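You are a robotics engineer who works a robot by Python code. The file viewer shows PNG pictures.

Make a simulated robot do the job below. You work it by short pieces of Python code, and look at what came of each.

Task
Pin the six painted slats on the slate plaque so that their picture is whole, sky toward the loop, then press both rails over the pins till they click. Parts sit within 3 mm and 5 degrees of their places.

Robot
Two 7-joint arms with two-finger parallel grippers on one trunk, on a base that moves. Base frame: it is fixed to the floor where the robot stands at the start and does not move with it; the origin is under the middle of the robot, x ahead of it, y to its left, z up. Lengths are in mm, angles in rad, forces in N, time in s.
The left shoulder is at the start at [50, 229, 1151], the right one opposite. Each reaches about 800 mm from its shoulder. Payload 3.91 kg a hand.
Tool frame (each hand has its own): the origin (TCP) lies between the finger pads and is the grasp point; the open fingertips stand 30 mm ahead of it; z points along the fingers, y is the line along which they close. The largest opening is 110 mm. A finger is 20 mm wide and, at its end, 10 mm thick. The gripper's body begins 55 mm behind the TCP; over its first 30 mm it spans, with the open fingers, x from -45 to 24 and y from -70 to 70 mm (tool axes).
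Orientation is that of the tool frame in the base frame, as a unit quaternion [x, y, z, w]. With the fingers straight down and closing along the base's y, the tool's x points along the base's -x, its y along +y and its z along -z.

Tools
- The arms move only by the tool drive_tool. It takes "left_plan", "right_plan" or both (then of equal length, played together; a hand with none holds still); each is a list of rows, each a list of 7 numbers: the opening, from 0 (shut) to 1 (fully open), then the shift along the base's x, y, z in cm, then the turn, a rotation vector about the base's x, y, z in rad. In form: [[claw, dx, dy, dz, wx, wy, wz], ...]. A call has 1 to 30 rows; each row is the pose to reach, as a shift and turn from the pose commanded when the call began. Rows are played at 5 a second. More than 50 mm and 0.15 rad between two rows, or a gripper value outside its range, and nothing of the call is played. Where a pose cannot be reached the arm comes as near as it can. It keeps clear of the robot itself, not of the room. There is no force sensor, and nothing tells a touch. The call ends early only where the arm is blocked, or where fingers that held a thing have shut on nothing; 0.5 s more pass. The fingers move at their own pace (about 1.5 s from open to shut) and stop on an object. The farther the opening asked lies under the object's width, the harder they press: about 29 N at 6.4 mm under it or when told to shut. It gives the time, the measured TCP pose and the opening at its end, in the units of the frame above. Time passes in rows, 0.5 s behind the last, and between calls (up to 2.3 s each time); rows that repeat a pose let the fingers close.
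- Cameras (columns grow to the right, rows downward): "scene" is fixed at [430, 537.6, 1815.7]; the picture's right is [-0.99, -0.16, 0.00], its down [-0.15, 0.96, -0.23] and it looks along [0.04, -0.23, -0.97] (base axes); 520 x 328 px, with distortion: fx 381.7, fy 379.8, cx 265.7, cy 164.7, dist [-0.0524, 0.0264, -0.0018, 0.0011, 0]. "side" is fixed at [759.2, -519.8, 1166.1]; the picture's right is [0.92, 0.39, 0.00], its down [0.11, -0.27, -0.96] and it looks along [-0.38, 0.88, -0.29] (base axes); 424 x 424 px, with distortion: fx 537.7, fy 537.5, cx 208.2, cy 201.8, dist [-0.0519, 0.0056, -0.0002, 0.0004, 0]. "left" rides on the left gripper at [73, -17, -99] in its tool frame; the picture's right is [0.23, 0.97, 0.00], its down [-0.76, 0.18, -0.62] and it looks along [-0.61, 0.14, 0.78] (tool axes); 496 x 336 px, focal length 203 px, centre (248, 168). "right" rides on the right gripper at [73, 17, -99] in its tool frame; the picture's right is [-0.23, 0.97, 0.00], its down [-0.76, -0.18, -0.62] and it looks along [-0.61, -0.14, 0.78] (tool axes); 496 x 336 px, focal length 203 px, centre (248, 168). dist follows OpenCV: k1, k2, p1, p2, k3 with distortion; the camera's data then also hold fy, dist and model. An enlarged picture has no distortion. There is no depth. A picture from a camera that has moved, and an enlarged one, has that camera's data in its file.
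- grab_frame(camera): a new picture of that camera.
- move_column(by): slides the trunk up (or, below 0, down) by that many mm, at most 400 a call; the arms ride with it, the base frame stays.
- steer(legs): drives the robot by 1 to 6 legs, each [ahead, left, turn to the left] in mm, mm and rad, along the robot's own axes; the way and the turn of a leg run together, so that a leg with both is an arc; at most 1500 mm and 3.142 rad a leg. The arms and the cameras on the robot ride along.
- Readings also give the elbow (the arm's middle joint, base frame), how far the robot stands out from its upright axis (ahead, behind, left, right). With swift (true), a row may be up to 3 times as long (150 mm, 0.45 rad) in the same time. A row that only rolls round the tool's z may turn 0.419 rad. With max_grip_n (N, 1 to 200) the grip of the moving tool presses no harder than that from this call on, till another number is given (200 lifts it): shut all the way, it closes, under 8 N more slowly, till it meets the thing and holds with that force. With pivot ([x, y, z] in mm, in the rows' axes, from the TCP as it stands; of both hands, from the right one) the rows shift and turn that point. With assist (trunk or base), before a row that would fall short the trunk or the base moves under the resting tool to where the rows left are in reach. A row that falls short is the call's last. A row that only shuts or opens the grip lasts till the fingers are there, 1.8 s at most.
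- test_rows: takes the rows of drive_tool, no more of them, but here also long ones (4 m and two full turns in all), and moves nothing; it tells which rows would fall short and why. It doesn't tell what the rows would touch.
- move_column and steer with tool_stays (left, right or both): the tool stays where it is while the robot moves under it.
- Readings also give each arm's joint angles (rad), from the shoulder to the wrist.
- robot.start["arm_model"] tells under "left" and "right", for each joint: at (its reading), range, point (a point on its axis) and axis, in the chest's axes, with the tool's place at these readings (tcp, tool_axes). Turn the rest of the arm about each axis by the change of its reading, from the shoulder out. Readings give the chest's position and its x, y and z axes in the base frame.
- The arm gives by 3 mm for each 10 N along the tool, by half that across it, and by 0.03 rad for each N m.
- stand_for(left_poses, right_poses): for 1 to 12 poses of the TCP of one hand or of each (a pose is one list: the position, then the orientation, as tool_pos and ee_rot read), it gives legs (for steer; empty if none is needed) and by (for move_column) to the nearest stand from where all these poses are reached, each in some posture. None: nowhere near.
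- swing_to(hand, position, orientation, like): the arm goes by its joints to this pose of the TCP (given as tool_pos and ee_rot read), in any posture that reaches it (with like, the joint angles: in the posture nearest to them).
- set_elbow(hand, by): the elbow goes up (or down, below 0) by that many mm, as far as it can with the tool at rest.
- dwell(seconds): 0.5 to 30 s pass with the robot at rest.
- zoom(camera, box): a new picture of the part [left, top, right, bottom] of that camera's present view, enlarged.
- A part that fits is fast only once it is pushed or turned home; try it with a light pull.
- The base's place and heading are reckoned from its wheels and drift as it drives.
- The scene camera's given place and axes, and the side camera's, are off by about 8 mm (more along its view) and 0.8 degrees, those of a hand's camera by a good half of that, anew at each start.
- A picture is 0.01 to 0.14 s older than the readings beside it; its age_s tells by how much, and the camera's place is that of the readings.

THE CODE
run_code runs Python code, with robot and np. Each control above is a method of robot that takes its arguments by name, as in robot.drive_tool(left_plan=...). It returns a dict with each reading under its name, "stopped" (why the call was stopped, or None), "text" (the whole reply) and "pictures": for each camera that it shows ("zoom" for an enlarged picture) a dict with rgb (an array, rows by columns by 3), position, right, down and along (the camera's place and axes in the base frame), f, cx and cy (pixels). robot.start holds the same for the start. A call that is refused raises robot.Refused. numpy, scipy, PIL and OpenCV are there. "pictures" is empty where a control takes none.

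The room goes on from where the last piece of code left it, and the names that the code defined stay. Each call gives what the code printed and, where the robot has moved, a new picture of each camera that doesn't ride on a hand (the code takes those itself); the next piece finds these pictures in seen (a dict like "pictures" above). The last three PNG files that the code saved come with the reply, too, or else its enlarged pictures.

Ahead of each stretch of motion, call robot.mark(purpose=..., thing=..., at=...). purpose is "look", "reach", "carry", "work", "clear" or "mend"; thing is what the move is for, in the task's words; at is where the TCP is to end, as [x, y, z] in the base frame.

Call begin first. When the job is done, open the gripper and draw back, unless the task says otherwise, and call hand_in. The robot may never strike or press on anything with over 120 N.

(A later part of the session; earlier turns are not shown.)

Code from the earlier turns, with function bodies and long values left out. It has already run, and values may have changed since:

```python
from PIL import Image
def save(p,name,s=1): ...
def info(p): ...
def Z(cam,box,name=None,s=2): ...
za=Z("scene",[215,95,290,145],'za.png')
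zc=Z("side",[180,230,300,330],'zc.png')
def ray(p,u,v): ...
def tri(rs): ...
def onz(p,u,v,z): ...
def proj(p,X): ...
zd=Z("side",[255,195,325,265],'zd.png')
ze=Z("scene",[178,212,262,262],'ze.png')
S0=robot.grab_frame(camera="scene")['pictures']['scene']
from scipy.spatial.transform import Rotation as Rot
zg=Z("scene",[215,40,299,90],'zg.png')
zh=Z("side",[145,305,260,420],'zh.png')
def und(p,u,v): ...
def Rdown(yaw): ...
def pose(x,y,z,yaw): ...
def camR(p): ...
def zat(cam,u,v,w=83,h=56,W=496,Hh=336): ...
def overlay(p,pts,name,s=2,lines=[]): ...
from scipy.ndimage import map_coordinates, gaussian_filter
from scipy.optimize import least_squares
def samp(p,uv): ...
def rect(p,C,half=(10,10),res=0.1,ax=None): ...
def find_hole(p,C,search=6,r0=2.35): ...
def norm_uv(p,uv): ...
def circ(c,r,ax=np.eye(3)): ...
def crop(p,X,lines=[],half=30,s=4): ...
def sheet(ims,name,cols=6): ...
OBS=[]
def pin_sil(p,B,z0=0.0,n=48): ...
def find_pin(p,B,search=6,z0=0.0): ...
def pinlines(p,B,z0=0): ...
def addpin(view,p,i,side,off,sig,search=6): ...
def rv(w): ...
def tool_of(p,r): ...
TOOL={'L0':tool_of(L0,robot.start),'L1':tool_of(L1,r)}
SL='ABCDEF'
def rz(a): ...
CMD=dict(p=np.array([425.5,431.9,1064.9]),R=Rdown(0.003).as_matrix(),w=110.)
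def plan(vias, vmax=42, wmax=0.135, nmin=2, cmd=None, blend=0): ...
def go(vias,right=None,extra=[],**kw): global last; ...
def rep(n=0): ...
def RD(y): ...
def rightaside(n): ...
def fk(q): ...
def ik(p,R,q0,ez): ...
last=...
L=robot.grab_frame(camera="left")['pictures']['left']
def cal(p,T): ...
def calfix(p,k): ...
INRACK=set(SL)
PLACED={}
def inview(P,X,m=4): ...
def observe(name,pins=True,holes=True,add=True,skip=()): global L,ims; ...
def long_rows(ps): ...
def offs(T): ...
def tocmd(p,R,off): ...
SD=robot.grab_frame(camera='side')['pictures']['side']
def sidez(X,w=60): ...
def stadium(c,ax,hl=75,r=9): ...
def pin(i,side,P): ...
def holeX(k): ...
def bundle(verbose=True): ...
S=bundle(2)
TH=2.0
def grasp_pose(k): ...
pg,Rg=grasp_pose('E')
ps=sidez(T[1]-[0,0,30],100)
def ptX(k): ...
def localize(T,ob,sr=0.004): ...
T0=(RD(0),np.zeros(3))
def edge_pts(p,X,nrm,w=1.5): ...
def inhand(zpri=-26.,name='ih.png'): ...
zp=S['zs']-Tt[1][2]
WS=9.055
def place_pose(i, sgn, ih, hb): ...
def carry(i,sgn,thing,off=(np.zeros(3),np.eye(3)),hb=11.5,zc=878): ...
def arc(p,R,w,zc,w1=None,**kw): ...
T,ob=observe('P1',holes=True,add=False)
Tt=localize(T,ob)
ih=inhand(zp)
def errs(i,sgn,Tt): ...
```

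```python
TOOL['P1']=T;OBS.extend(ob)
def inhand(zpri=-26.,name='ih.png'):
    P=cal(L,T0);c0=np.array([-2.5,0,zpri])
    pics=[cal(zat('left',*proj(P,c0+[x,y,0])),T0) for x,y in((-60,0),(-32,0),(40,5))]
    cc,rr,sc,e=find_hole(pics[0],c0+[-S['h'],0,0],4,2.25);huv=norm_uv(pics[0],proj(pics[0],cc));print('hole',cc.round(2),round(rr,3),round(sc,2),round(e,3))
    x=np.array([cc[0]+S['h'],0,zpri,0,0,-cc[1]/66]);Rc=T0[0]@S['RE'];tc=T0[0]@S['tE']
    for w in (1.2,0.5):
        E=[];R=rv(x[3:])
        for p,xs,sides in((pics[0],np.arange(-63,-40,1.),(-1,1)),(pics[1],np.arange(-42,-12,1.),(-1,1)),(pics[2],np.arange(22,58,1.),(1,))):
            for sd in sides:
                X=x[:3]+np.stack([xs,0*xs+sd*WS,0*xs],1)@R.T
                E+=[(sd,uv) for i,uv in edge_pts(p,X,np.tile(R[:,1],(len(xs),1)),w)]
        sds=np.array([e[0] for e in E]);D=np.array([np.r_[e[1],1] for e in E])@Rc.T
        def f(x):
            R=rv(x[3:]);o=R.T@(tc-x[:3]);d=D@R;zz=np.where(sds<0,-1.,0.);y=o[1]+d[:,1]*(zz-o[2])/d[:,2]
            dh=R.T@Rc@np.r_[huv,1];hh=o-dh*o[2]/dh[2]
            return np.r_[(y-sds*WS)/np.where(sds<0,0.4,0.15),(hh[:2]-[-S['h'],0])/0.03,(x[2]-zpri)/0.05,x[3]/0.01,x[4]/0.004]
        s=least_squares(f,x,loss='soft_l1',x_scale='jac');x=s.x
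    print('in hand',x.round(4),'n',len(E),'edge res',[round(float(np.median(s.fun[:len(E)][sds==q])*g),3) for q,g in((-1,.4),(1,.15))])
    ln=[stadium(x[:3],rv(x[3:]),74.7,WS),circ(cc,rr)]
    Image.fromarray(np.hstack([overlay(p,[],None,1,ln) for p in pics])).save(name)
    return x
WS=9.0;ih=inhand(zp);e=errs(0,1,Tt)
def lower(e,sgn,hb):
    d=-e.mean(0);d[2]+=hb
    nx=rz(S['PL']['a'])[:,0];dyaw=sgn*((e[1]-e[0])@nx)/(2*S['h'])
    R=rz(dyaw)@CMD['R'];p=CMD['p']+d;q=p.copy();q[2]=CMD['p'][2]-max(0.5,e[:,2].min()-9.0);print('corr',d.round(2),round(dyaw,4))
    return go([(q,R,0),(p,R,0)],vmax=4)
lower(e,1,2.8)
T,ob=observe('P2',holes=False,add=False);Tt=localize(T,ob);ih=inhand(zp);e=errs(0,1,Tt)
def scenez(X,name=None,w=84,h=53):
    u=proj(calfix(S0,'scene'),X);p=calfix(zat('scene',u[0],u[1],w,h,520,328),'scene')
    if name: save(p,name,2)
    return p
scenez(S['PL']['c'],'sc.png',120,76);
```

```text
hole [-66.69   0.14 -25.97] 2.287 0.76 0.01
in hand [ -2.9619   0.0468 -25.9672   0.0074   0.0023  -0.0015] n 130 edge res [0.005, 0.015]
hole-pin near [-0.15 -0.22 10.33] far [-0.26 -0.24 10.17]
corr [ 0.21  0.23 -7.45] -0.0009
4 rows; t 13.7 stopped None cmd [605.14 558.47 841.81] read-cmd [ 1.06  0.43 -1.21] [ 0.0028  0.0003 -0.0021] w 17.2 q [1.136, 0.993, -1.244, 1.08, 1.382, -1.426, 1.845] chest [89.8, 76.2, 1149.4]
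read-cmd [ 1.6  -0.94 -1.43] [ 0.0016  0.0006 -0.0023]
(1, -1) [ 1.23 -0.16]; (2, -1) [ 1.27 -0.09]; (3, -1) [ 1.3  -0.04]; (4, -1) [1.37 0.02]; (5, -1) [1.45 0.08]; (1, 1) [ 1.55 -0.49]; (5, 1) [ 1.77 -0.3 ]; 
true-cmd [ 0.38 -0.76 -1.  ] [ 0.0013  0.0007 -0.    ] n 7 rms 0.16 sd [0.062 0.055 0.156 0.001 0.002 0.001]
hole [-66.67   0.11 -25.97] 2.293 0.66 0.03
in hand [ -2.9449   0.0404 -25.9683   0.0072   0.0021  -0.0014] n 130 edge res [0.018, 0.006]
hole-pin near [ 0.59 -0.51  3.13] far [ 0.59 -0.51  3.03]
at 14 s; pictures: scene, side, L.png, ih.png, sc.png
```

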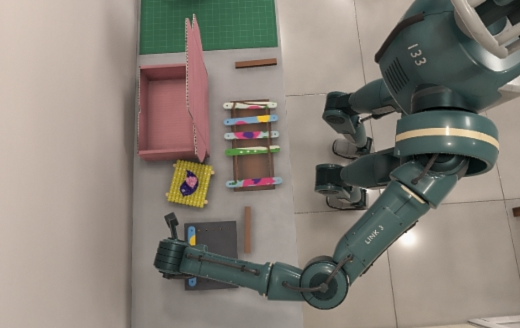

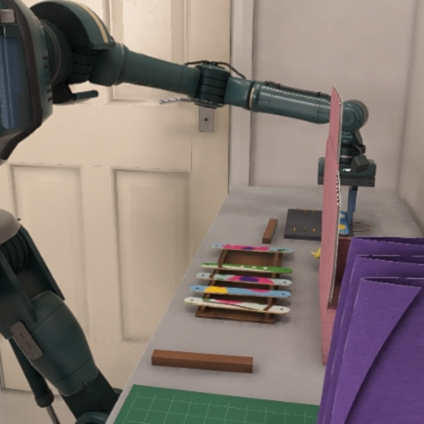

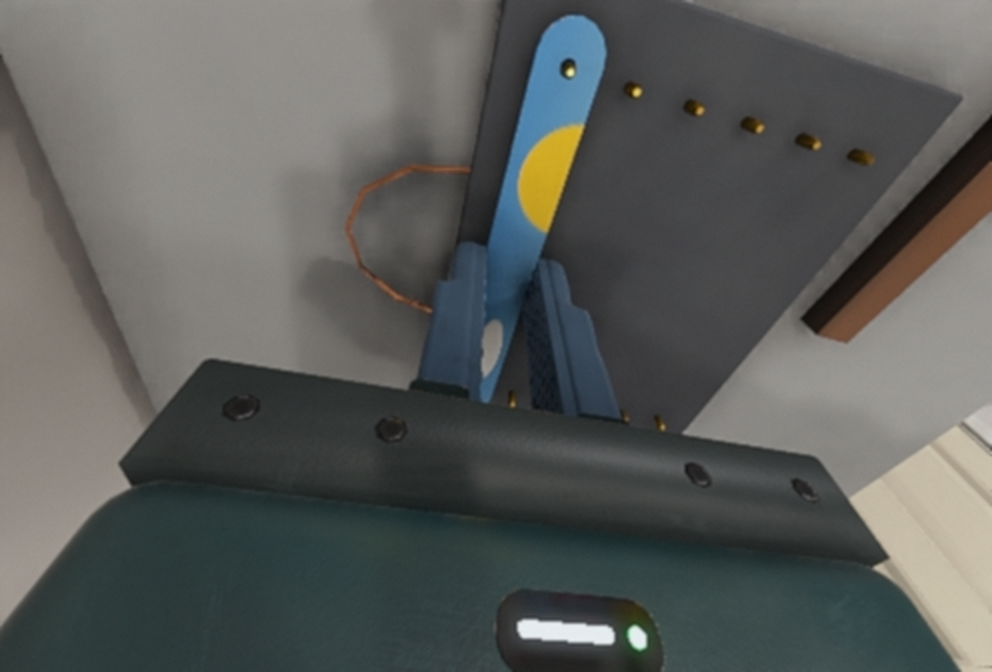

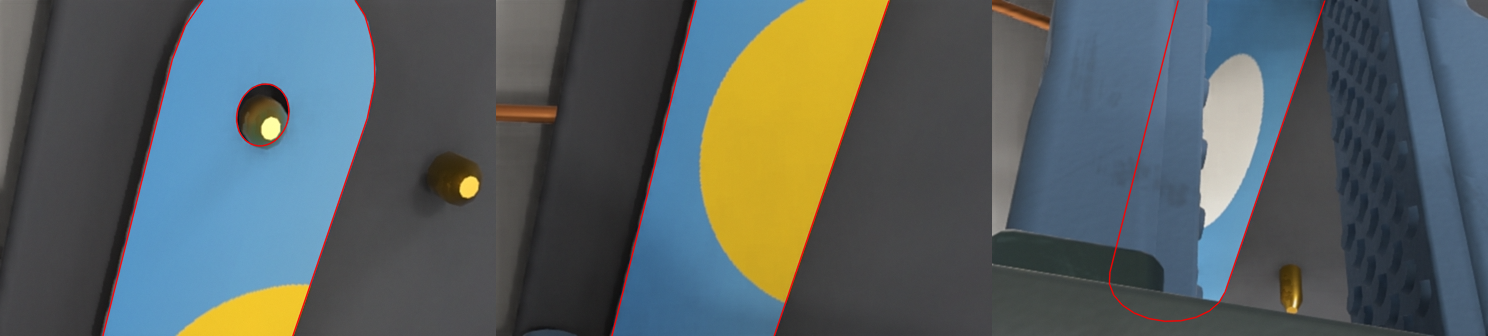

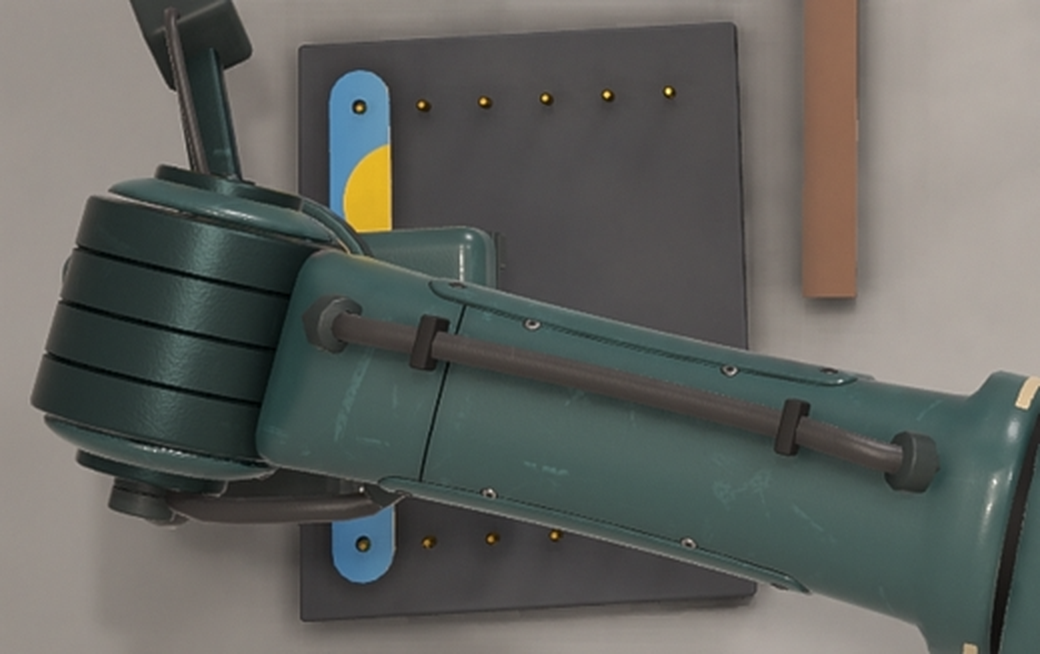

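```python
def grip(w,**kw):
    global last
    last=robot.drive_tool(left_plan=[[w/110,0,0,0,0,0,0]],**kw);CMD['w']=w;rep(1)
NAME=dict(E="sky slat",B="sun slat",F="bird's head slat",C="bird's body slat",A="branch slat",D="grass slat")
def release(k,i):
    robot.mark(purpose="clear",thing=NAME[k],at=CMD['p'].tolist());grip(30);PLACED[i]=k
def reach(k,off=np.zeros(3)):
    global T,Tt,ob
    pg,Rg=grasp_pose(k);robot.mark(purpose="reach",thing=NAME[k],at=pg.tolist())
    arc(pg-off,Rg,32,875)
    T,ob=observe('G'+k,pins=False,add=False);Tt=localize((CMD['R'],CMD['p']),ob)
    print('tool - grasp pose',(Tt[1]-pg).round(2),Rot.from_matrix(Tt[0]@Rg.T).as_rotvec())
release('E',0);reach('B');scenez(S['PL']['c'],'sc.png',120,76);
```

```text
1 rows; t 14.2 stopped None cmd [605.14 558.47 841.81] read-cmd [ 1.16  0.03 -1.21] [ 0.0028  0.0003 -0.0021] w 30.1 q [1.136, 0.993, -1.244, 1.08, 1.382, -1.426, 1.847] chest [89.9, 76.1, 1149.4]
14 rows; t 17.4 stopped None cmd [522.78 171.33 840.89] read-cmd [ 0.42 -0.43  4.01] [ 0.0042 -0.0015  0.0005] w 30.7 q [1.187, 0.52, -1.457, 1.744, 1.227, -1.553, 1.463] chest [89.4, 76.2, 1149.9]
read-cmd [ 0.28 -1.11  3.83] [ 0.0042 -0.0015  0.0015]

numpy/_core/fromnumeric.py:3860: RuntimeWarning: Mean of empty slice.
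  return _methods._mean(a, axis=axis, dtype=dtype,
numpy/_core/_methods.py:144: RuntimeWarning: invalid value encountered in scalar divide
  ret = ret.dtype.type(ret / rcount)
true-cmd [0. 0. 0.] [0. 0. 0.] n 0 rms nan sd [2.    2.    1.5   0.004 0.004 0.008]
tool - grasp pose [0. 0. 0.] [0. 0. 0.]
at 17 s; pictures: scene, side, L.png, sc.png
```

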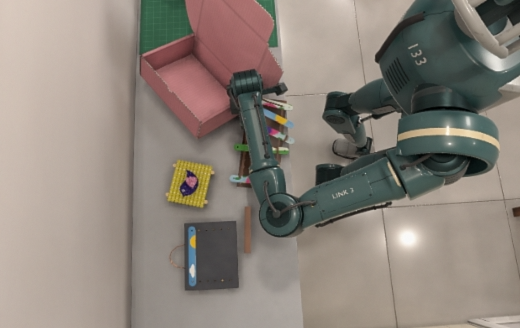

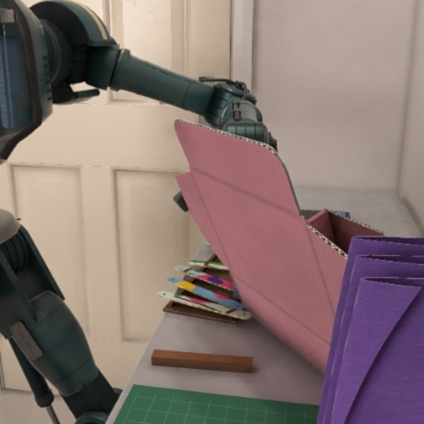

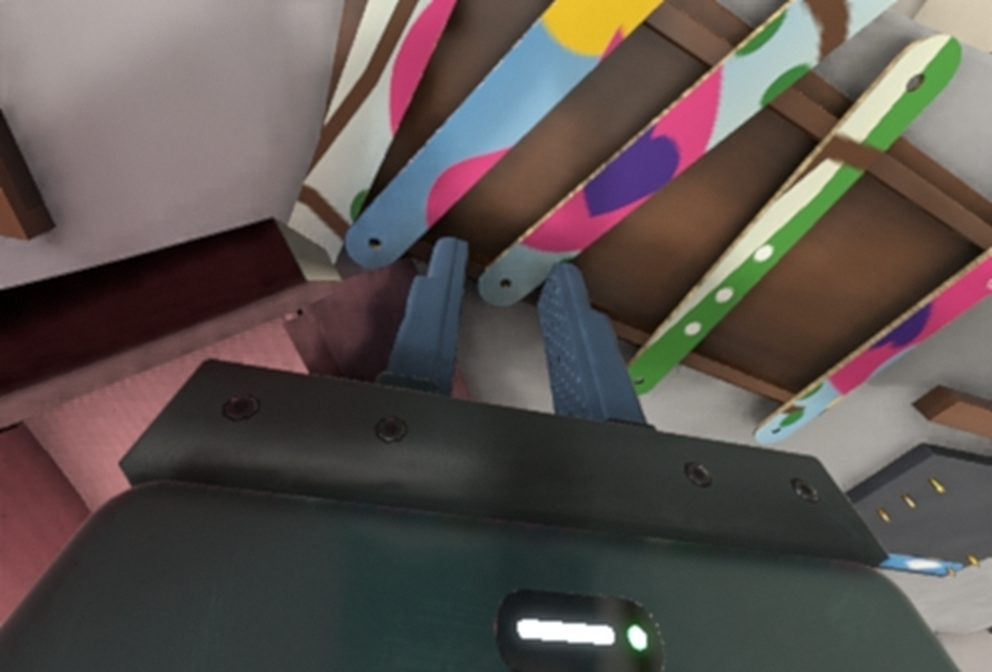

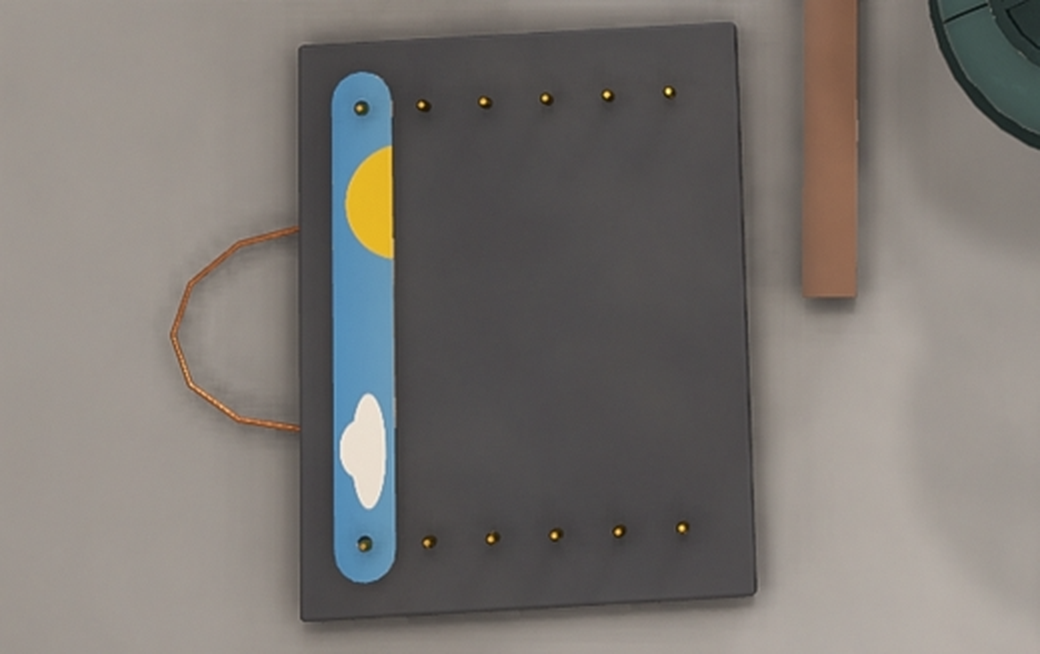

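```python
m1=Z('scene',[120,0,340,210],'m1.png');m2=Z('side',[130,90,424,384],'m2.png');m3=Z('scene',[205,80,325,200],'m3.png');print(last['text'])
```

```text
time_s: 17.4
left_tool_pos: [523.2, 170.9, 844.9]
left_ee_rot: [-0.127, 0.992, 0.002, 0.001]
left_width: 30.7
left_joint angles: [1.187, 0.52, -1.457, 1.744, 1.227, -1.553, 1.463]
left_elbow: [398.8, 444.2, 1048.0]
right_tool_pos: [392.2, -213.3, 1130.5]
right_ee_rot: [0.294, 0.956, -0.001, 0.001]
right_width: 109.8
right_joint angles: [1.904, 1.265, -1.281, 2.211, -1.098, 1.981, -1.482]
right_elbow: [247.4, -440.7, 1192.0]
left joints allow a turn about the tool's z of: [4.538, -1.571]
trunk travel left (down, up): [-371.0, 132.0]
robot x, y, heading: [93.0, 72.7, 0.003]
stands out: [481.0, 295.0, 426.0, 584.0]
chest position: [89.4, 76.2, 1149.9]
chest axes: [[1.0, 0.0025, 0.0005], [-0.0025, 1.0, 0.0], [-0.0005, 0.0, 1.0]]
at 17 s; pictures: m1.png, m2.png, m3.png
```

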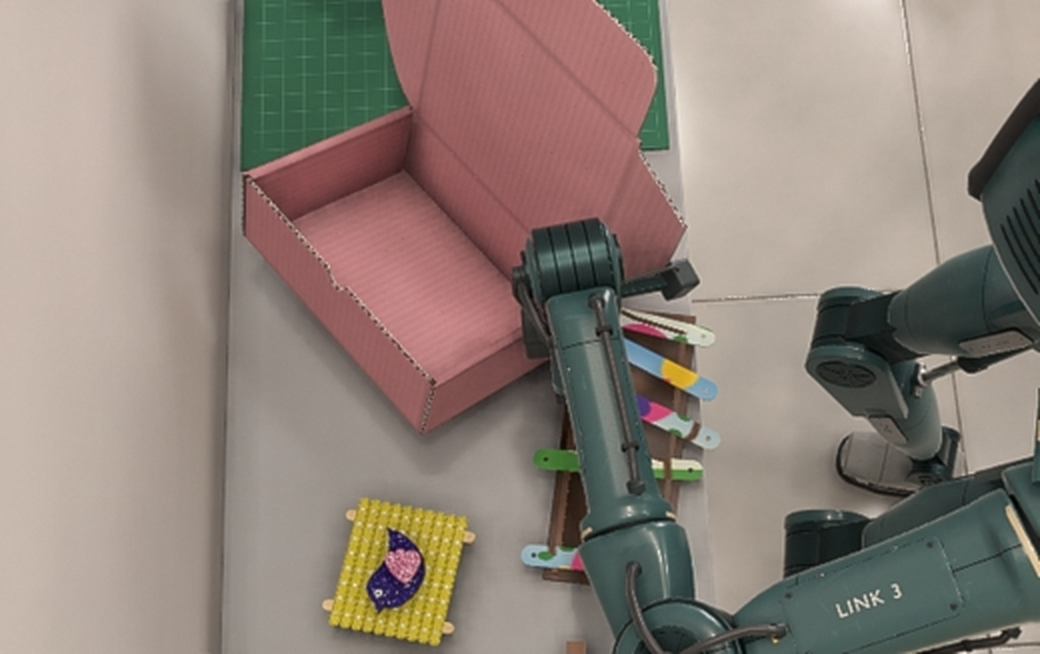

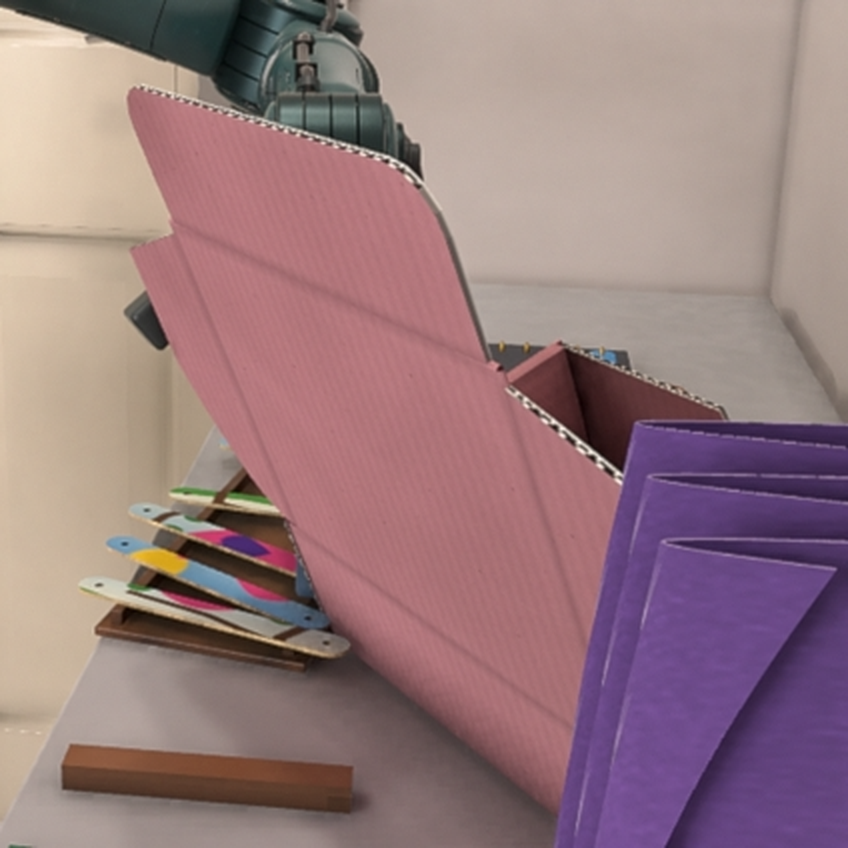

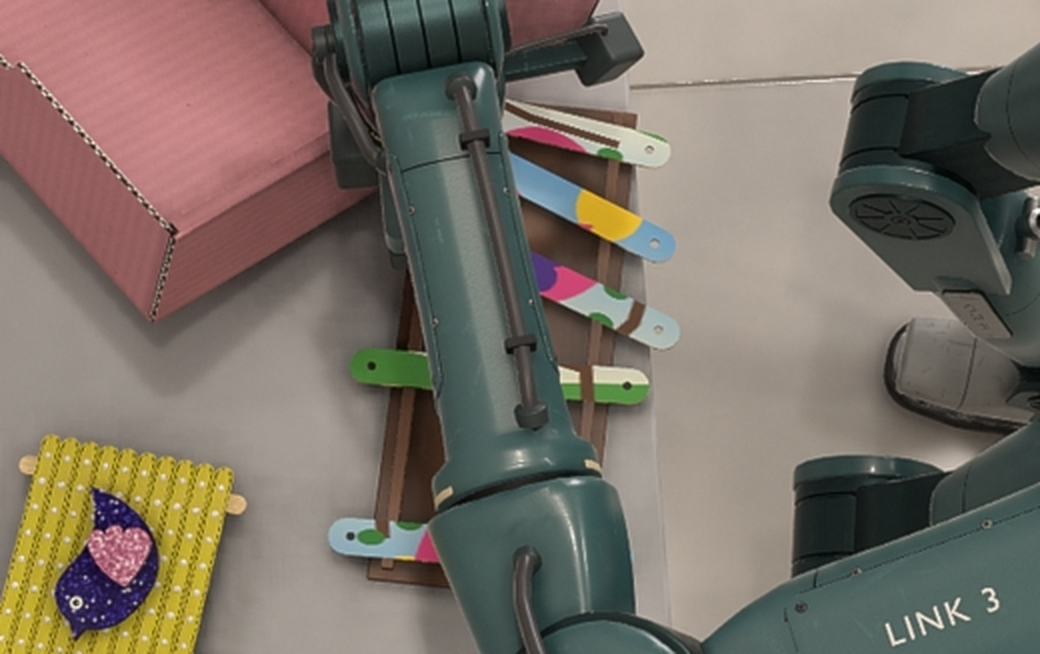

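```python
R1=robot.grab_frame(camera="right")['pictures']['right'];save(R1,'R1.png',2);m4=Z('side',[150,235,270,355],'m4.png');m5=Z('left',[60,70,290,225],None);Image.fromarray((255*(m5['rgb']/255.)**0.6).astype(np.uint8)).resize((992,672),Image.BICUBIC).save('m5.png')
```

```text
at 17 s; pictures: R1.png, m4.png, m5.png
```

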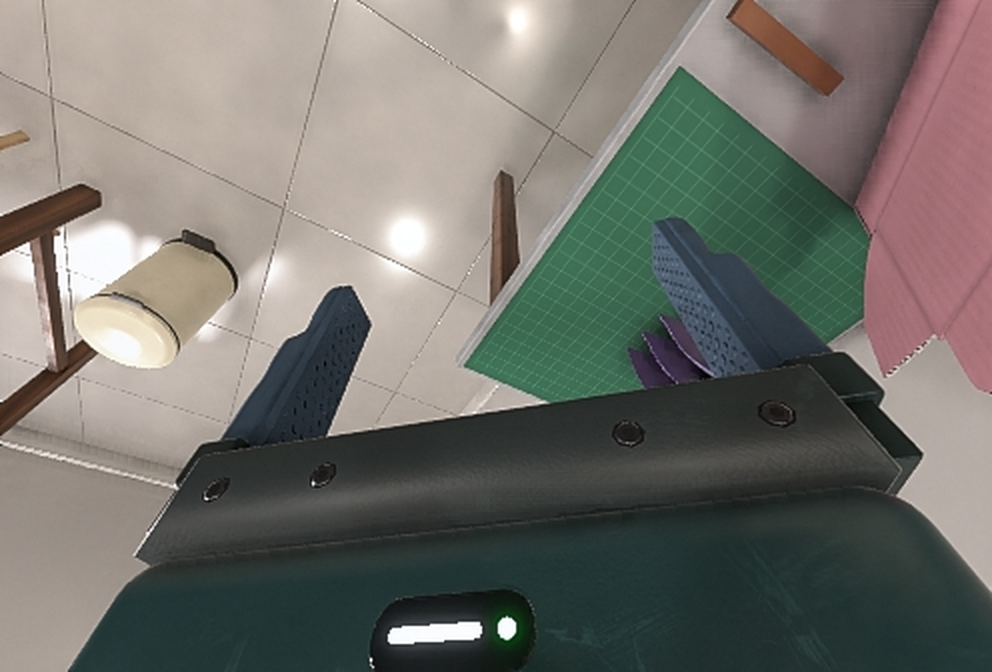

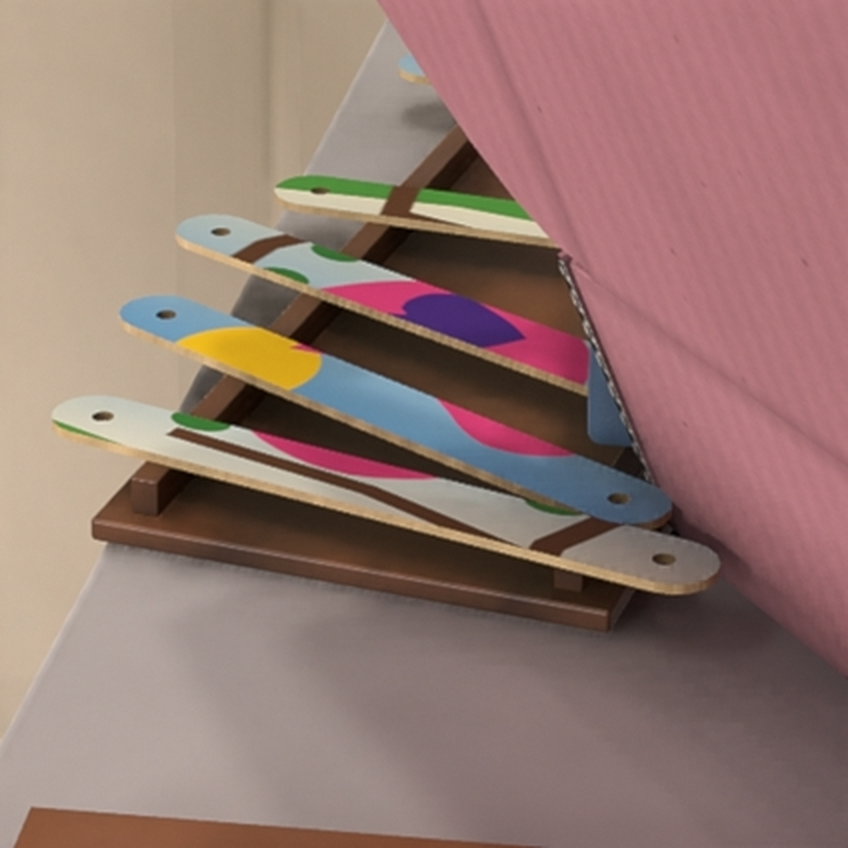

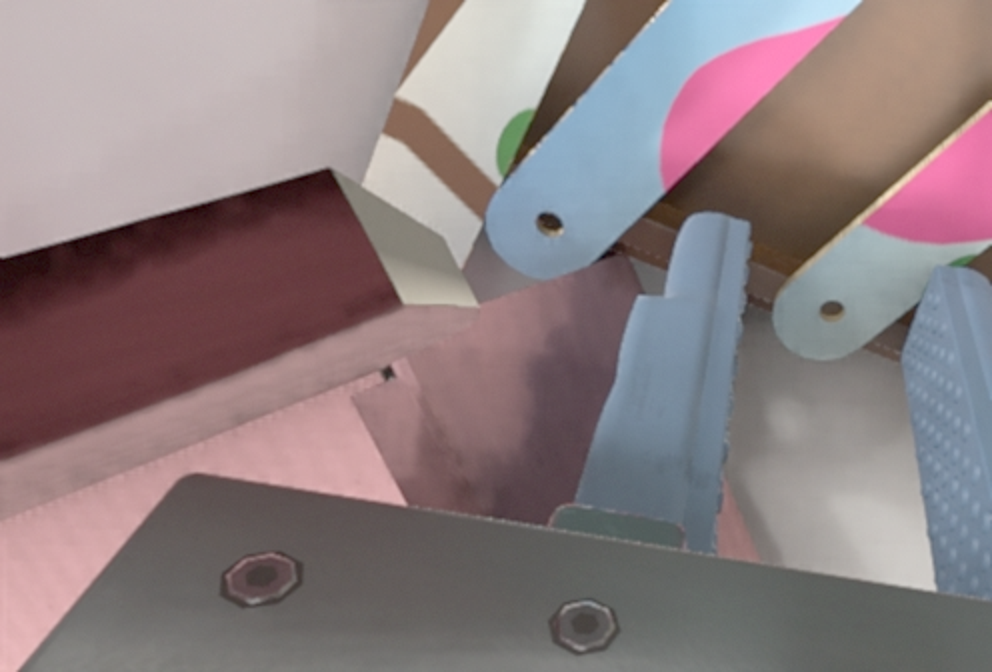

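```python
M1=calfix(m1,'scene');M2=calfix(m2,'side')
cur={}
for k,a_,b_ in [('FT+',(436,383),(562,343)),('FT-',(246,175),(724,408)),('flap+',(686,228),(131,247)),('J+',(638,140),(175,232)),('top+',(655,62),(130,90))]:
    X,e=tri([ray(M1,a_[0]/2,a_[1]/2),ray(M2,b_[0]/2,b_[1]/2)]);cur[k]=X;print(k,X.round(1),np.round(e,1))
X,e=tri([ray(R1,938/2,337/2),ray(M2,497/2,368/2)]);print('J-',X.round(1),np.round(e,1))
st=robot.start['pictures']
Image.fromarray(st['scene']['rgb'][0:180,120:260]).resize((840,1080),Image.BICUBIC).save('a.png')
Image.fromarray(st['side']['rgb'][70:400,290:424]).resize((402,990),Image.BICUBIC).save('b.png')
m6=Z('scene',[125,0,305,150],'m6.png')
for nm,p,uv,q,uv2 in [('rail1 top',ze,(897,523),zd,(182,283)),('rail2 top',zg,(766,305),zh,(72,325)),('rail2 top',zg,(247,290),zh,(788,437)),('rail2 top',zg,(759,243),zh,(51,378))]:
    print(nm,tri([ray(calfix(p,'scene'),uv[0]/2,uv[1]/2),ray(calfix(q,'side'),uv2[0]/2,uv2[1]/2)]))
```

```text
FT+ [625.1 239.7 934.4] [1.4 1.4]
FT- [753.9 106.1 972.6] [39.9 39.9]
flap+ [447.6 108.9 997.1] [0.1 0.1]
J+ [ 493.7   55.8 1020.4] [0.7 0.7]
top+ [ 485.9   31.5 1082.6] [0.5 0.5]
J- [ 663.3  -83.7 1025.2] [0.3 0.3]
rail1 top (array([461.3739, 524.1603, 811.5914]), [np.float64(0.18625564403740927), np.float64(0.18625564403752176)])
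rail2 top (array([476.2691, -14.169 , 811.9412]), [np.float64(0.07931942955727476), np.float64(0.07931942955738397)])
rail2 top (array([595.8547,   1.5187, 812.1975]), [np.float64(0.11665923652899582), np.float64(0.1166592365289124)])
rail2 top (array([480.4753, -29.5009, 812.0973]), [np.float64(0.1170344685492652), np.float64(0.11703446854919017)])
at 17 s; pictures: a.png, b.png, m6.png
```

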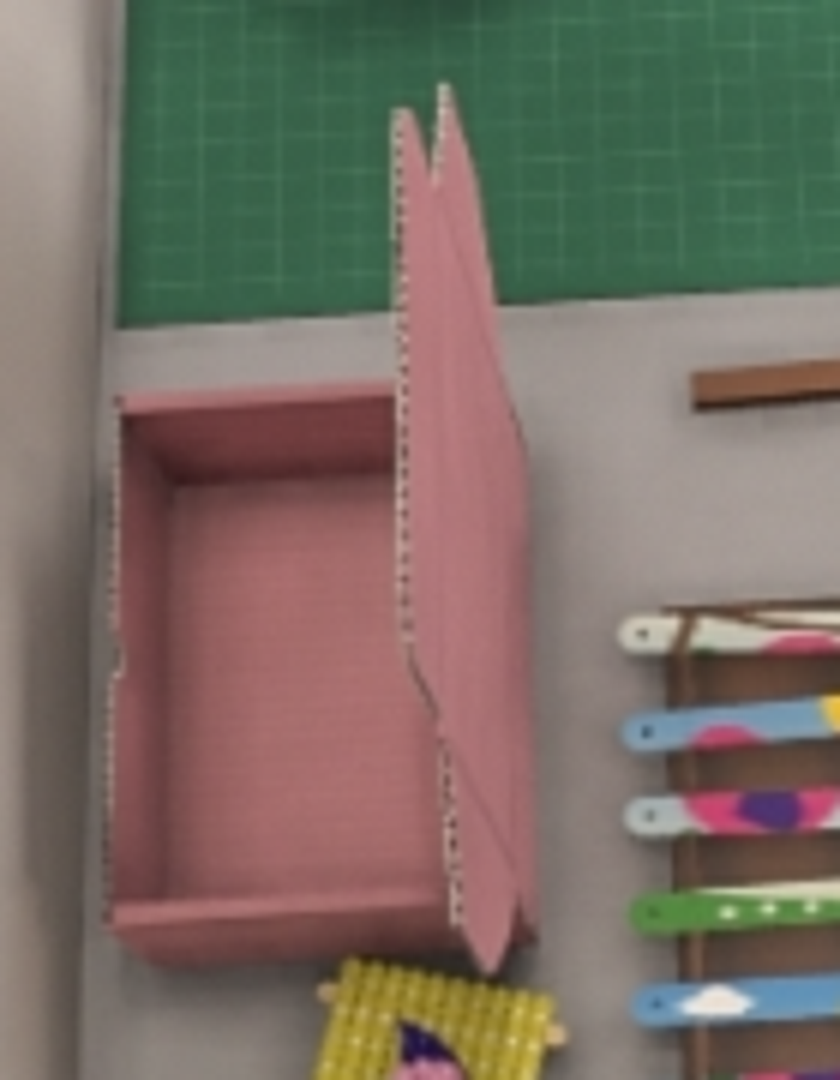

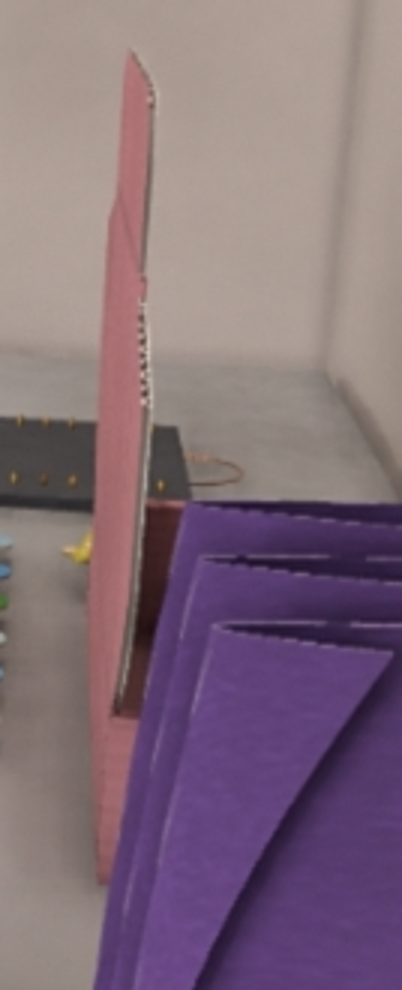

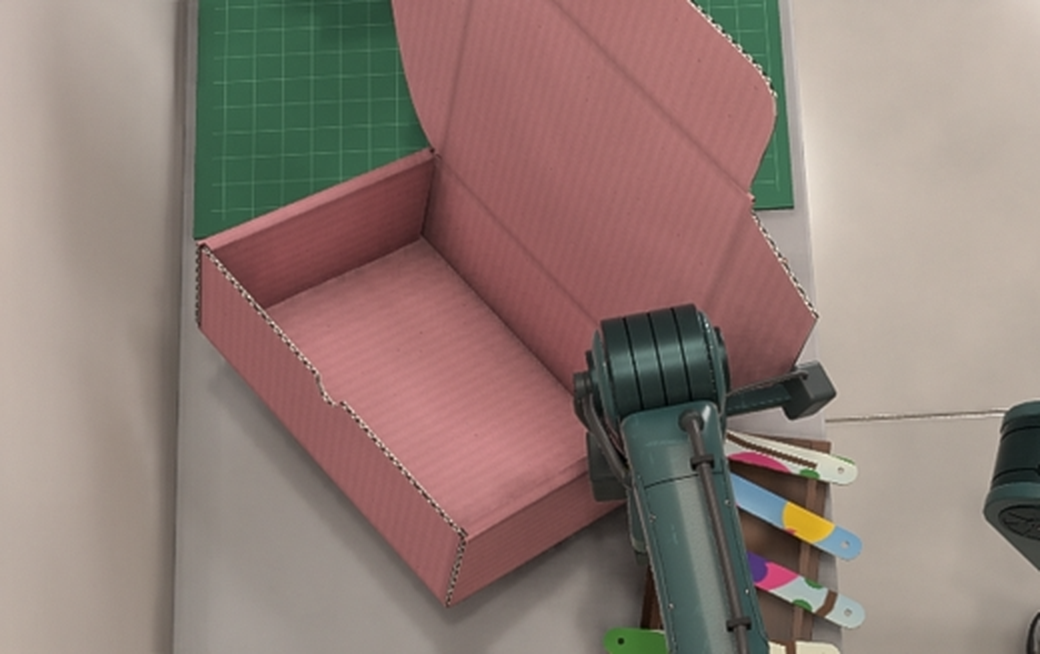

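```python
ZT=801.6
M6=calfix(m6,'scene');SC=calfix(S0,'scene');SDc=calfix(SD,'side');M5=cal(m5,T)
def bpts(g):
    D,W,h,Jx,Wj,Hj,Wf=g
    return {'FT+':(D,W,h),'FT-':(D,-W,h),'FB+':(D,W,0),'FB-':(D,-W,0),'HT-':(2,-W,h),'HT+':(2,W,h),'HB+':(0,W,0),'HB-':(0,-W,0),'J+':(Jx,Wj,Hj),'J-':(Jx,-Wj,Hj),'flap+':(Jx,Wf,Hj-10),'flap-':(Jx,-Wf,Hj-10)}
oc=[('FT+',M6,466,533),('FT+',M2,562,343),('FT-',M6,197,242),('FB+',M6,448,606),('FB-',M6,197,330),('HT-',M6,433,148),('J+',M1,638,140),('J+',M2,175,228),('J-',M2,497,368),('J-',R1,938,337),('flap+',M1,686,228),('flap+',M2,131,247),('HB+',M5,622,254)]
oc=[(k,ray(p,u/2,v/2)) for k,p,u,v in oc]
oo=[(k,ray(SC,*und(S0,120+u/6,v/6))) for k,u,v in [('FT-',117,397),('FT+',107,922),('FB+',150,968),('HB+',537,945),('flap+',455,922),('flap-',443,85),('J+',440,720)]]+[(k,ray(SDc,*und(SD,290+u/3,70+v/3))) for k,u,v in [('HB-',98,884),('J-',143,280)]]
def f(x):
    P=bpts(x[:7]);o=[]
    R=Rot.from_euler('ZYX',x[10:13]).as_matrix()
    for k,(c,d) in oc: o.append(np.cross(x[7:10]+R@P[k]-c,d))
    for k,(c,d) in oo: o.append(np.cross(np.r_[x[13:15],ZT]+rz(x[15])@P[k]-c,d))
    return np.concatenate(o)
s=least_squares(f,[150,115,70,0,110,230,170,620,60,802,0.9,-0.4,0,640,170,0.2],loss='soft_l1');bx=s.x
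print('dims',bx[:7].round(1),'\nnow',bx[7:10].round(1),np.degrees(bx[10:13]).round(1),'\norig',bx[13:15].round(1),np.degrees(bx[15]));print(np.linalg.norm(s.fun.reshape(-1,3),axis=1).round(1))
Rb=Rot.from_euler('ZYX',bx[10:13]).as_matrix();P=bpts(bx[:7])
for k in P:
    X=bx[7:10]+Rb@P[k];print(k,X.round(),'tool',(T[0].T@(X-T[1])).round(),'orig',(np.r_[bx[13:15],ZT]+rz(bx[15])@P[k]).round())
for nm,X in [('body',(24,-70,-55)),('body',(-45,-70,-55)),('body',(24,-45,-55)),('body',(-24,-45,-55)),('body',(-45,-30,-70)),('fing',(-10,-26,30)),('fing',(-10,-32,-30)),('fing',(10,-32,-30))]:
    print(nm,X,(Rb.T@(T[1]+T[0]@np.array(X)-bx[7:10])).round())
M3=calfix(m3,'scene');M4=calfix(m4,'side')
for k,a_,b_ in [('An',(650,149),(102,416)),('Bn',(655,243),(166,315)),('Cn',(658,330),(220,232)),('Dn',(626,385),(319,190)),('rack',(637,113),(92,520))]:
    X,e=tri([ray(M3,a_[0]/2,a_[1]/2),ray(M4,b_[0]/2,b_[1]/2)]);print(k,X.round(1),np.round(e,1))
X,e=tri([ray(M5,549/2,223/2),ray(M4,619/2,498/2)]);print('Bf',X,e)
print('rack orig',tri([ray(calfix(za,'scene'),738/2,54/2),ray(calfix(zc,'side'),107/2,668/2)]))
```

```text
dims [174.3 122.4  74.9  -0.1 108.8 240.6 171.5] 
now [637.5  59.6 799.5] [ 51.2 -22.4  -0.5] 
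orig [640.5 171.6] 12.514285151117699
[ 2.   1.4  1.2  0.9  2.   2.4  1.8  0.5  1.2  4.8 14.4 12.5  0.3  1.4  2.6  1.9  0.1  5.1  7.3  4.   1.9  1.1]
FT+ [625. 240. 934.] tool [-117.   42.  -89.] orig [784. 329. 876.]
FT- [815.  86. 936.] tool [-262. -155.  -91.] orig [837.  90. 876.]
FB+ [643. 262. 865.] tool [-140.   59.  -20.] orig [784. 329. 802.]
FB- [834. 108. 867.] tool [-285. -139.  -22.] orig [837.  90. 802.]
HT- [715. -38. 870.] tool [-134. -250.  -26.] orig [669.  52. 876.]
HT+ [525. 116. 869.] tool [ 12. -53. -24.] orig [616. 292. 876.]
HB+ [542. 137. 799.] tool [-10. -38.  46.] orig [614. 291. 802.]
HB- [733. -17. 800.] tool [-155. -235.   44.] orig [667.  52. 802.]
J+ [ 494.   58. 1021.] tool [  56. -101. -177.] orig [ 617.  278. 1042.]
J- [ 663.  -79. 1023.] tool [ -73. -276. -179.] orig [ 664.   65. 1042.]
flap+ [ 448.  100. 1011.] tool [  90.  -48. -167.] orig [ 603.  339. 1032.]
flap- [ 714. -116. 1014.] tool [-113. -324. -170.] orig [ 678.    4. 1032.]
body (24, -70, -55) [ -5. 116. 111.]
body (-45, -70, -55) [46. 75. 90.]
body (24, -45, -55) [  9. 136. 106.]
body (-24, -45, -55) [ 44. 107.  91.]
body (-45, -30, -70) [ 74. 107.  95.]
fing (-10, -26, 30) [ 12. 132.  12.]
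fing (-10, -32, -30) [ 32. 126.  69.]
fing (10, -32, -30) [ 17. 138.  75.]
An [422.2 116.8 815.3] [0.1 0.1]
Bn [412.4 166.6 815. ] [0.1 0.1]
Cn [404.1 211.9 815. ] [0.1 0.1]
Dn [415.5 242.8 815.3] [0.3 0.3]
rack [431.8  93.6 804.7] [0.1 0.1]
Bf [533.0594 123.9919 815.6163] [np.float64(0.4856586139953126), np.float64(0.48565861399529847)]
rack orig (array([480.7212,  96.7778, 804.4057]), [np.float64(0.03560655464693026), np.float64(0.035606554646957986)])
at 17 s; pictures: none, as the robot has not moved
```

```python
nh=rz(bx[10])[:,0];yb=rz(bx[10])[:,1];p0=CMD['p'].copy();up=np.array([0,0,1.])
vs=[(p0+14*nh+3*yb+16*up,CMD['R'],32),(p0+55*nh+14*yb+27*up,CMD['R'],32),(p0+85*nh+45*yb+35*up,CMD['R'],32)]
robot.mark(purpose="mend",thing="pink box",at=vs[-1][0].tolist())
go(vs,vmax=8)
L=robot.grab_frame(camera="left")['pictures']['left'];save(L,'L.png',2)
m1=Z('scene',[120,0,340,210],'m1.png');m2=Z('side',[130,60,424,354],'m2.png')
```

```text
16 rows; t 21.1 stopped None cmd [541.01 265.76 875.89] read-cmd [-0.01  1.14 -1.19] [-0.004  -0.0005  0.0025] w 33.0 q [1.227, 0.771, -1.398, 1.791, 1.319, -1.553, 1.251] chest [90.3, 75.9, 1150.9]
at 21 s; pictures: scene, side, L.png, m1.png, m2.png
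```

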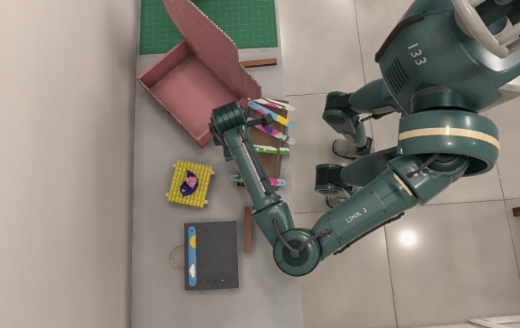

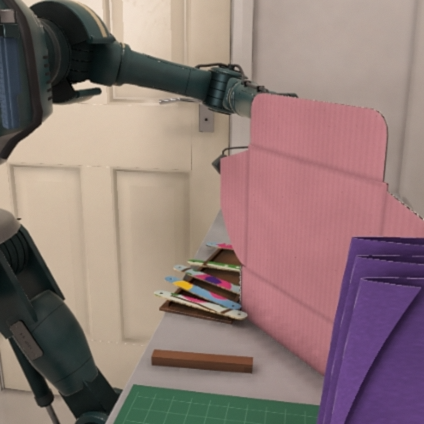

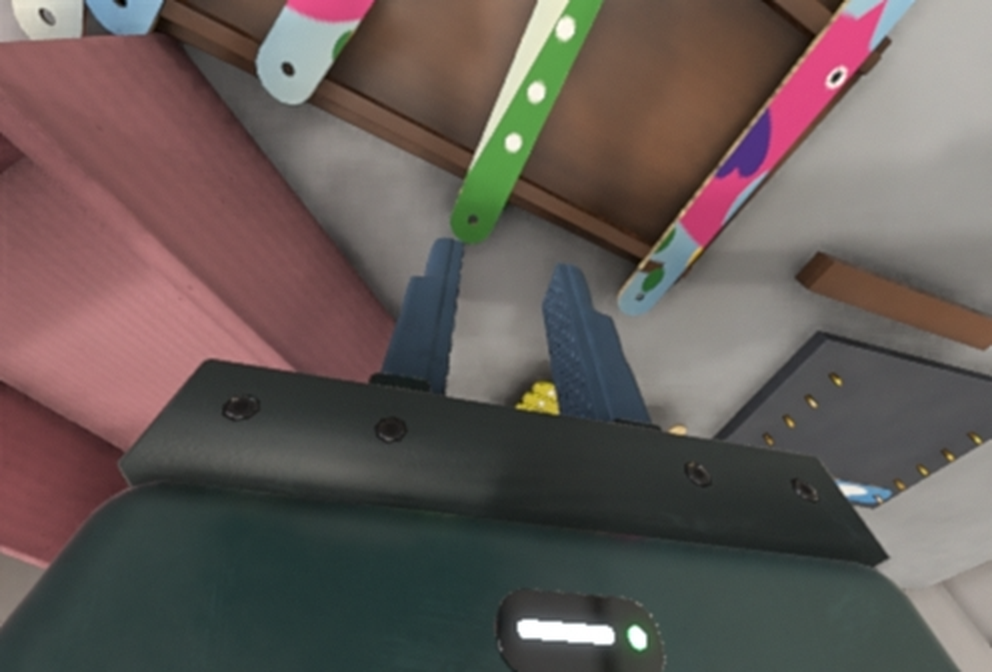

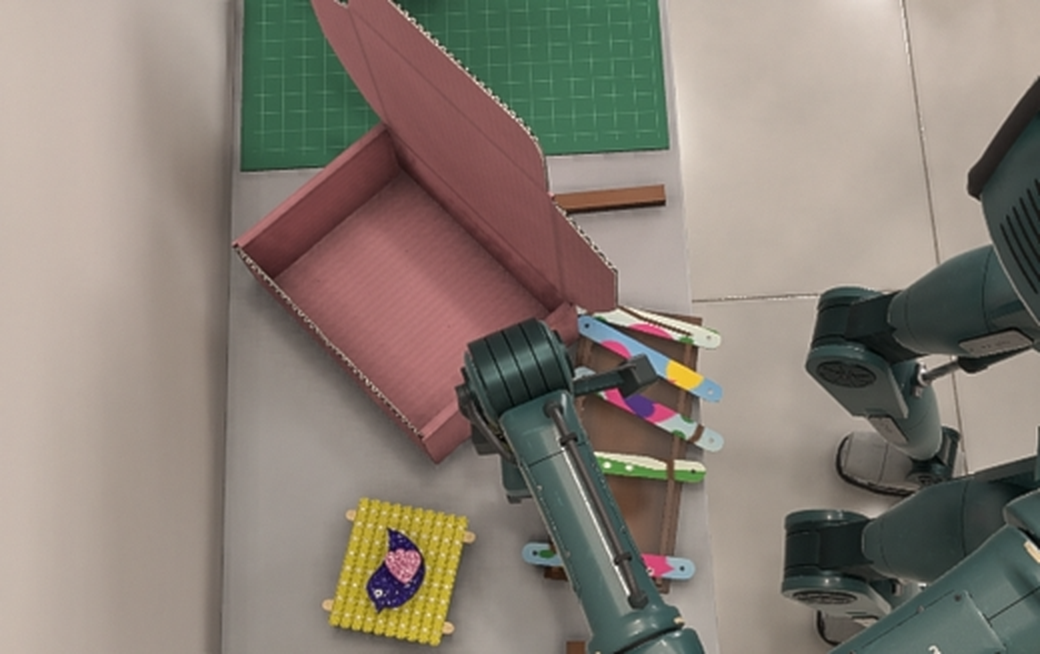

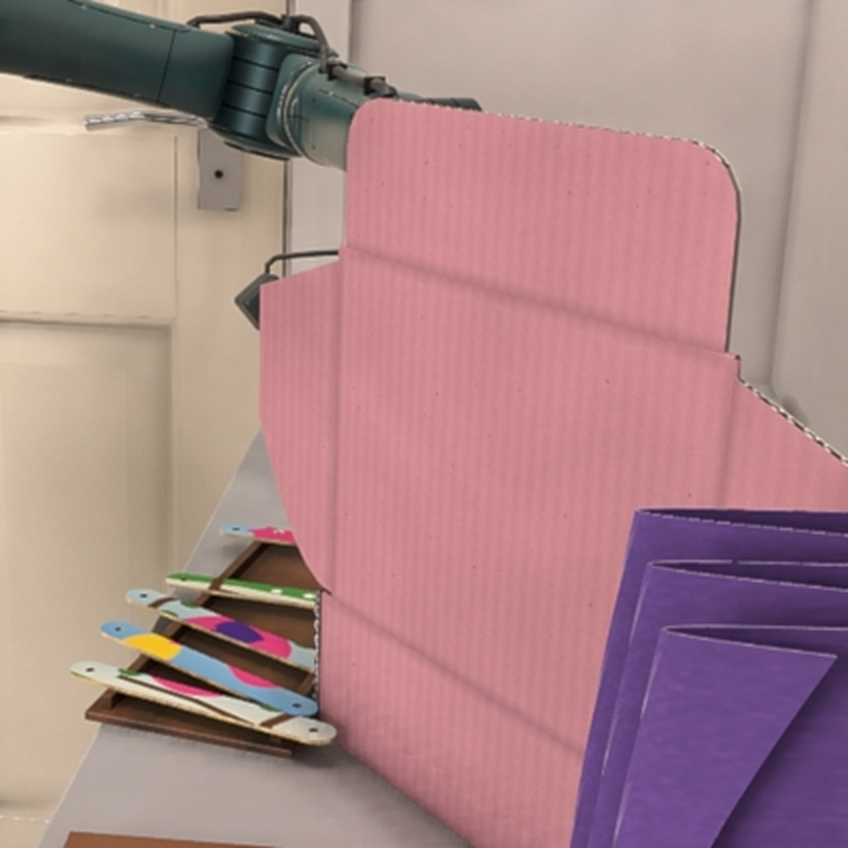

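```python
M1=calfix(m1,'scene');M2=calfix(m2,'side');T=(CMD['R'],CMD['p']);ML=cal(L,T)
R1=robot.grab_frame(camera="right")['pictures']['right']
oc2=[('FT-',M1,233,244),('FT+',M1,420,438),('FB+',M1,438,464),('HT-',M1,383,123),('HT+',M1,571,303),('J+',M1,551,196),('J+',M2,343,247),('J-',M2,733,354),('flap+',M1,617,270),('flap+',M2,260,286),('HT+',M2,317,592),('HB+',ML,160,33)]
oc2=[(k,ray(p,u/2,v/2)) for k,p,u,v in oc2]
def f(x):
    P=bpts(x[:7]);P['flap+']=(x[3],x[6],x[13]);P['flap-']=(x[3],-x[6],x[13]);o=[]
    for k,(c,d) in oc2: o.append(np.cross(np.r_[x[7:9],ZT]+rz(x[9])@P[k]-c,d))
    for k,(c,d) in oo: o.append(np.cross(np.r_[x[10:12],ZT]+rz(x[12])@P[k]-c,d))
    return np.concatenate(o)
s=least_squares(f,np.r_[bx[:7],637,60,0.9,640,171,0.2,225],loss='soft_l1');b2=s.x
print('dims',b2[:7].round(1),b2[13],'now',b2[7:9].round(1),np.degrees(b2[9]),'orig',b2[10:12].round(1),np.degrees(b2[12]));print(np.linalg.norm(s.fun.reshape(-1,3),axis=1).round(1))
o_=np.r_[b2[7:9],ZT];Rb=rz(b2[9])
for u,v in [(385,98),(540,118),(690,140),(349,140),(260,410)]:
    c,d=ray(M2,u/2,v/2);X=c+d*((o_-c)@Rb[:,0])/(d@Rb[:,0]);print('lid',(Rb.T@(X-o_)).round(1))
Rt_=rz(b2[12]);oo_=np.r_[b2[10:12],ZT]
for nm,u,v in [('craft',360,498),('craft',467,517),('craft',345,514),('table edge',229,300),('table edge',223,600),('mat',241,171),('mat',669,150)]:
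    print(nm,(Rt_.T@(onz(M1,u/2,v/2,ZT+3)-oo_)).round())
G=np.array([1.5,20,0]);g0=o_+Rb@G;g1=oo_+Rt_@(G+[2,-8,0])
for t in np.linspace(0,1,9):
    R=rz(b2[9]+(b2[12]-b2[9])*t);g=g0+(g1-g0)*t;P=bpts(b2[:7])
    print(round(t,2),{k:(Rt_.T@(g+R@(P[k]-G)-oo_))[:2].round().tolist() for k in('FB+','FB-','HB-')},'HB+',(g+R@(P['HB+']-G))[:2].round())
save(R1,'R1.png',2)
```

```text
dims [174.5 123.1  72.3   0.6 109.1 242.  174.4] 212.36891075621008 now [633.5  55.3] 53.62413947432349 orig [641.1 169.5] 12.676414444142468
[0.9 3.3 0.5 1.6 2.7 3.2 0.2 1.  1.4 1.4 1.1 1.6 0.8 1.8 2.4 1.4 1.2 0.8 1.7 0.2 0.7]
lid [  0.   80.9 308.9]
lid [  0.  -12.7 309.3]
lid [  0.  -83.9 308.8]
lid [  0.  105.6 289.1]
lid [  0.  174.9 150.2]
craft [ 87. 126.   3.]
craft [ -6. 149.   3.]
craft [100. 140.   3.]
table edge [206. -70.   3.]
table edge [205. 210.   3.]
mat [ 198. -201.    3.]
mat [-208. -199.    3.]
0.0 {'FB+': [19.0, 98.0], 'FB-': [180.0, -88.0], 'HB-': [48.0, -203.0]} HB+ [534. 128.]
0.12 {'FB+': [41.0, 104.0], 'FB-': [186.0, -95.0], 'HB-': [44.0, -197.0]} HB+ [543. 150.]
0.25 {'FB+': [64.0, 110.0], 'FB-': [189.0, -102.0], 'HB-': [39.0, -191.0]} HB+ [552. 171.]
0.38 {'FB+': [85.0, 114.0], 'FB-': [191.0, -108.0], 'HB-': [34.0, -184.0]} HB+ [562. 191.]
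0.5 {'FB+': [106.0, 116.0], 'FB-': [192.0, -114.0], 'HB-': [28.0, -175.0]} HB+ [572. 211.]
0.62 {'FB+': [125.0, 118.0], 'FB-': [190.0, -120.0], 'HB-': [22.0, -166.0]} HB+ [583. 230.]
0.75 {'FB+': [143.0, 118.0], 'FB-': [187.0, -125.0], 'HB-': [15.0, -156.0]} HB+ [594. 248.]
0.88 {'FB+': [161.0, 117.0], 'FB-': [183.0, -128.0], 'HB-': [9.0, -144.0]} HB+ [606. 265.]
1.0 {'FB+': [177.0, 115.0], 'FB-': [177.0, -131.0], 'HB-': [2.0, -131.0]} HB+ [618. 282.]
at 21 s; pictures: R1.png
```

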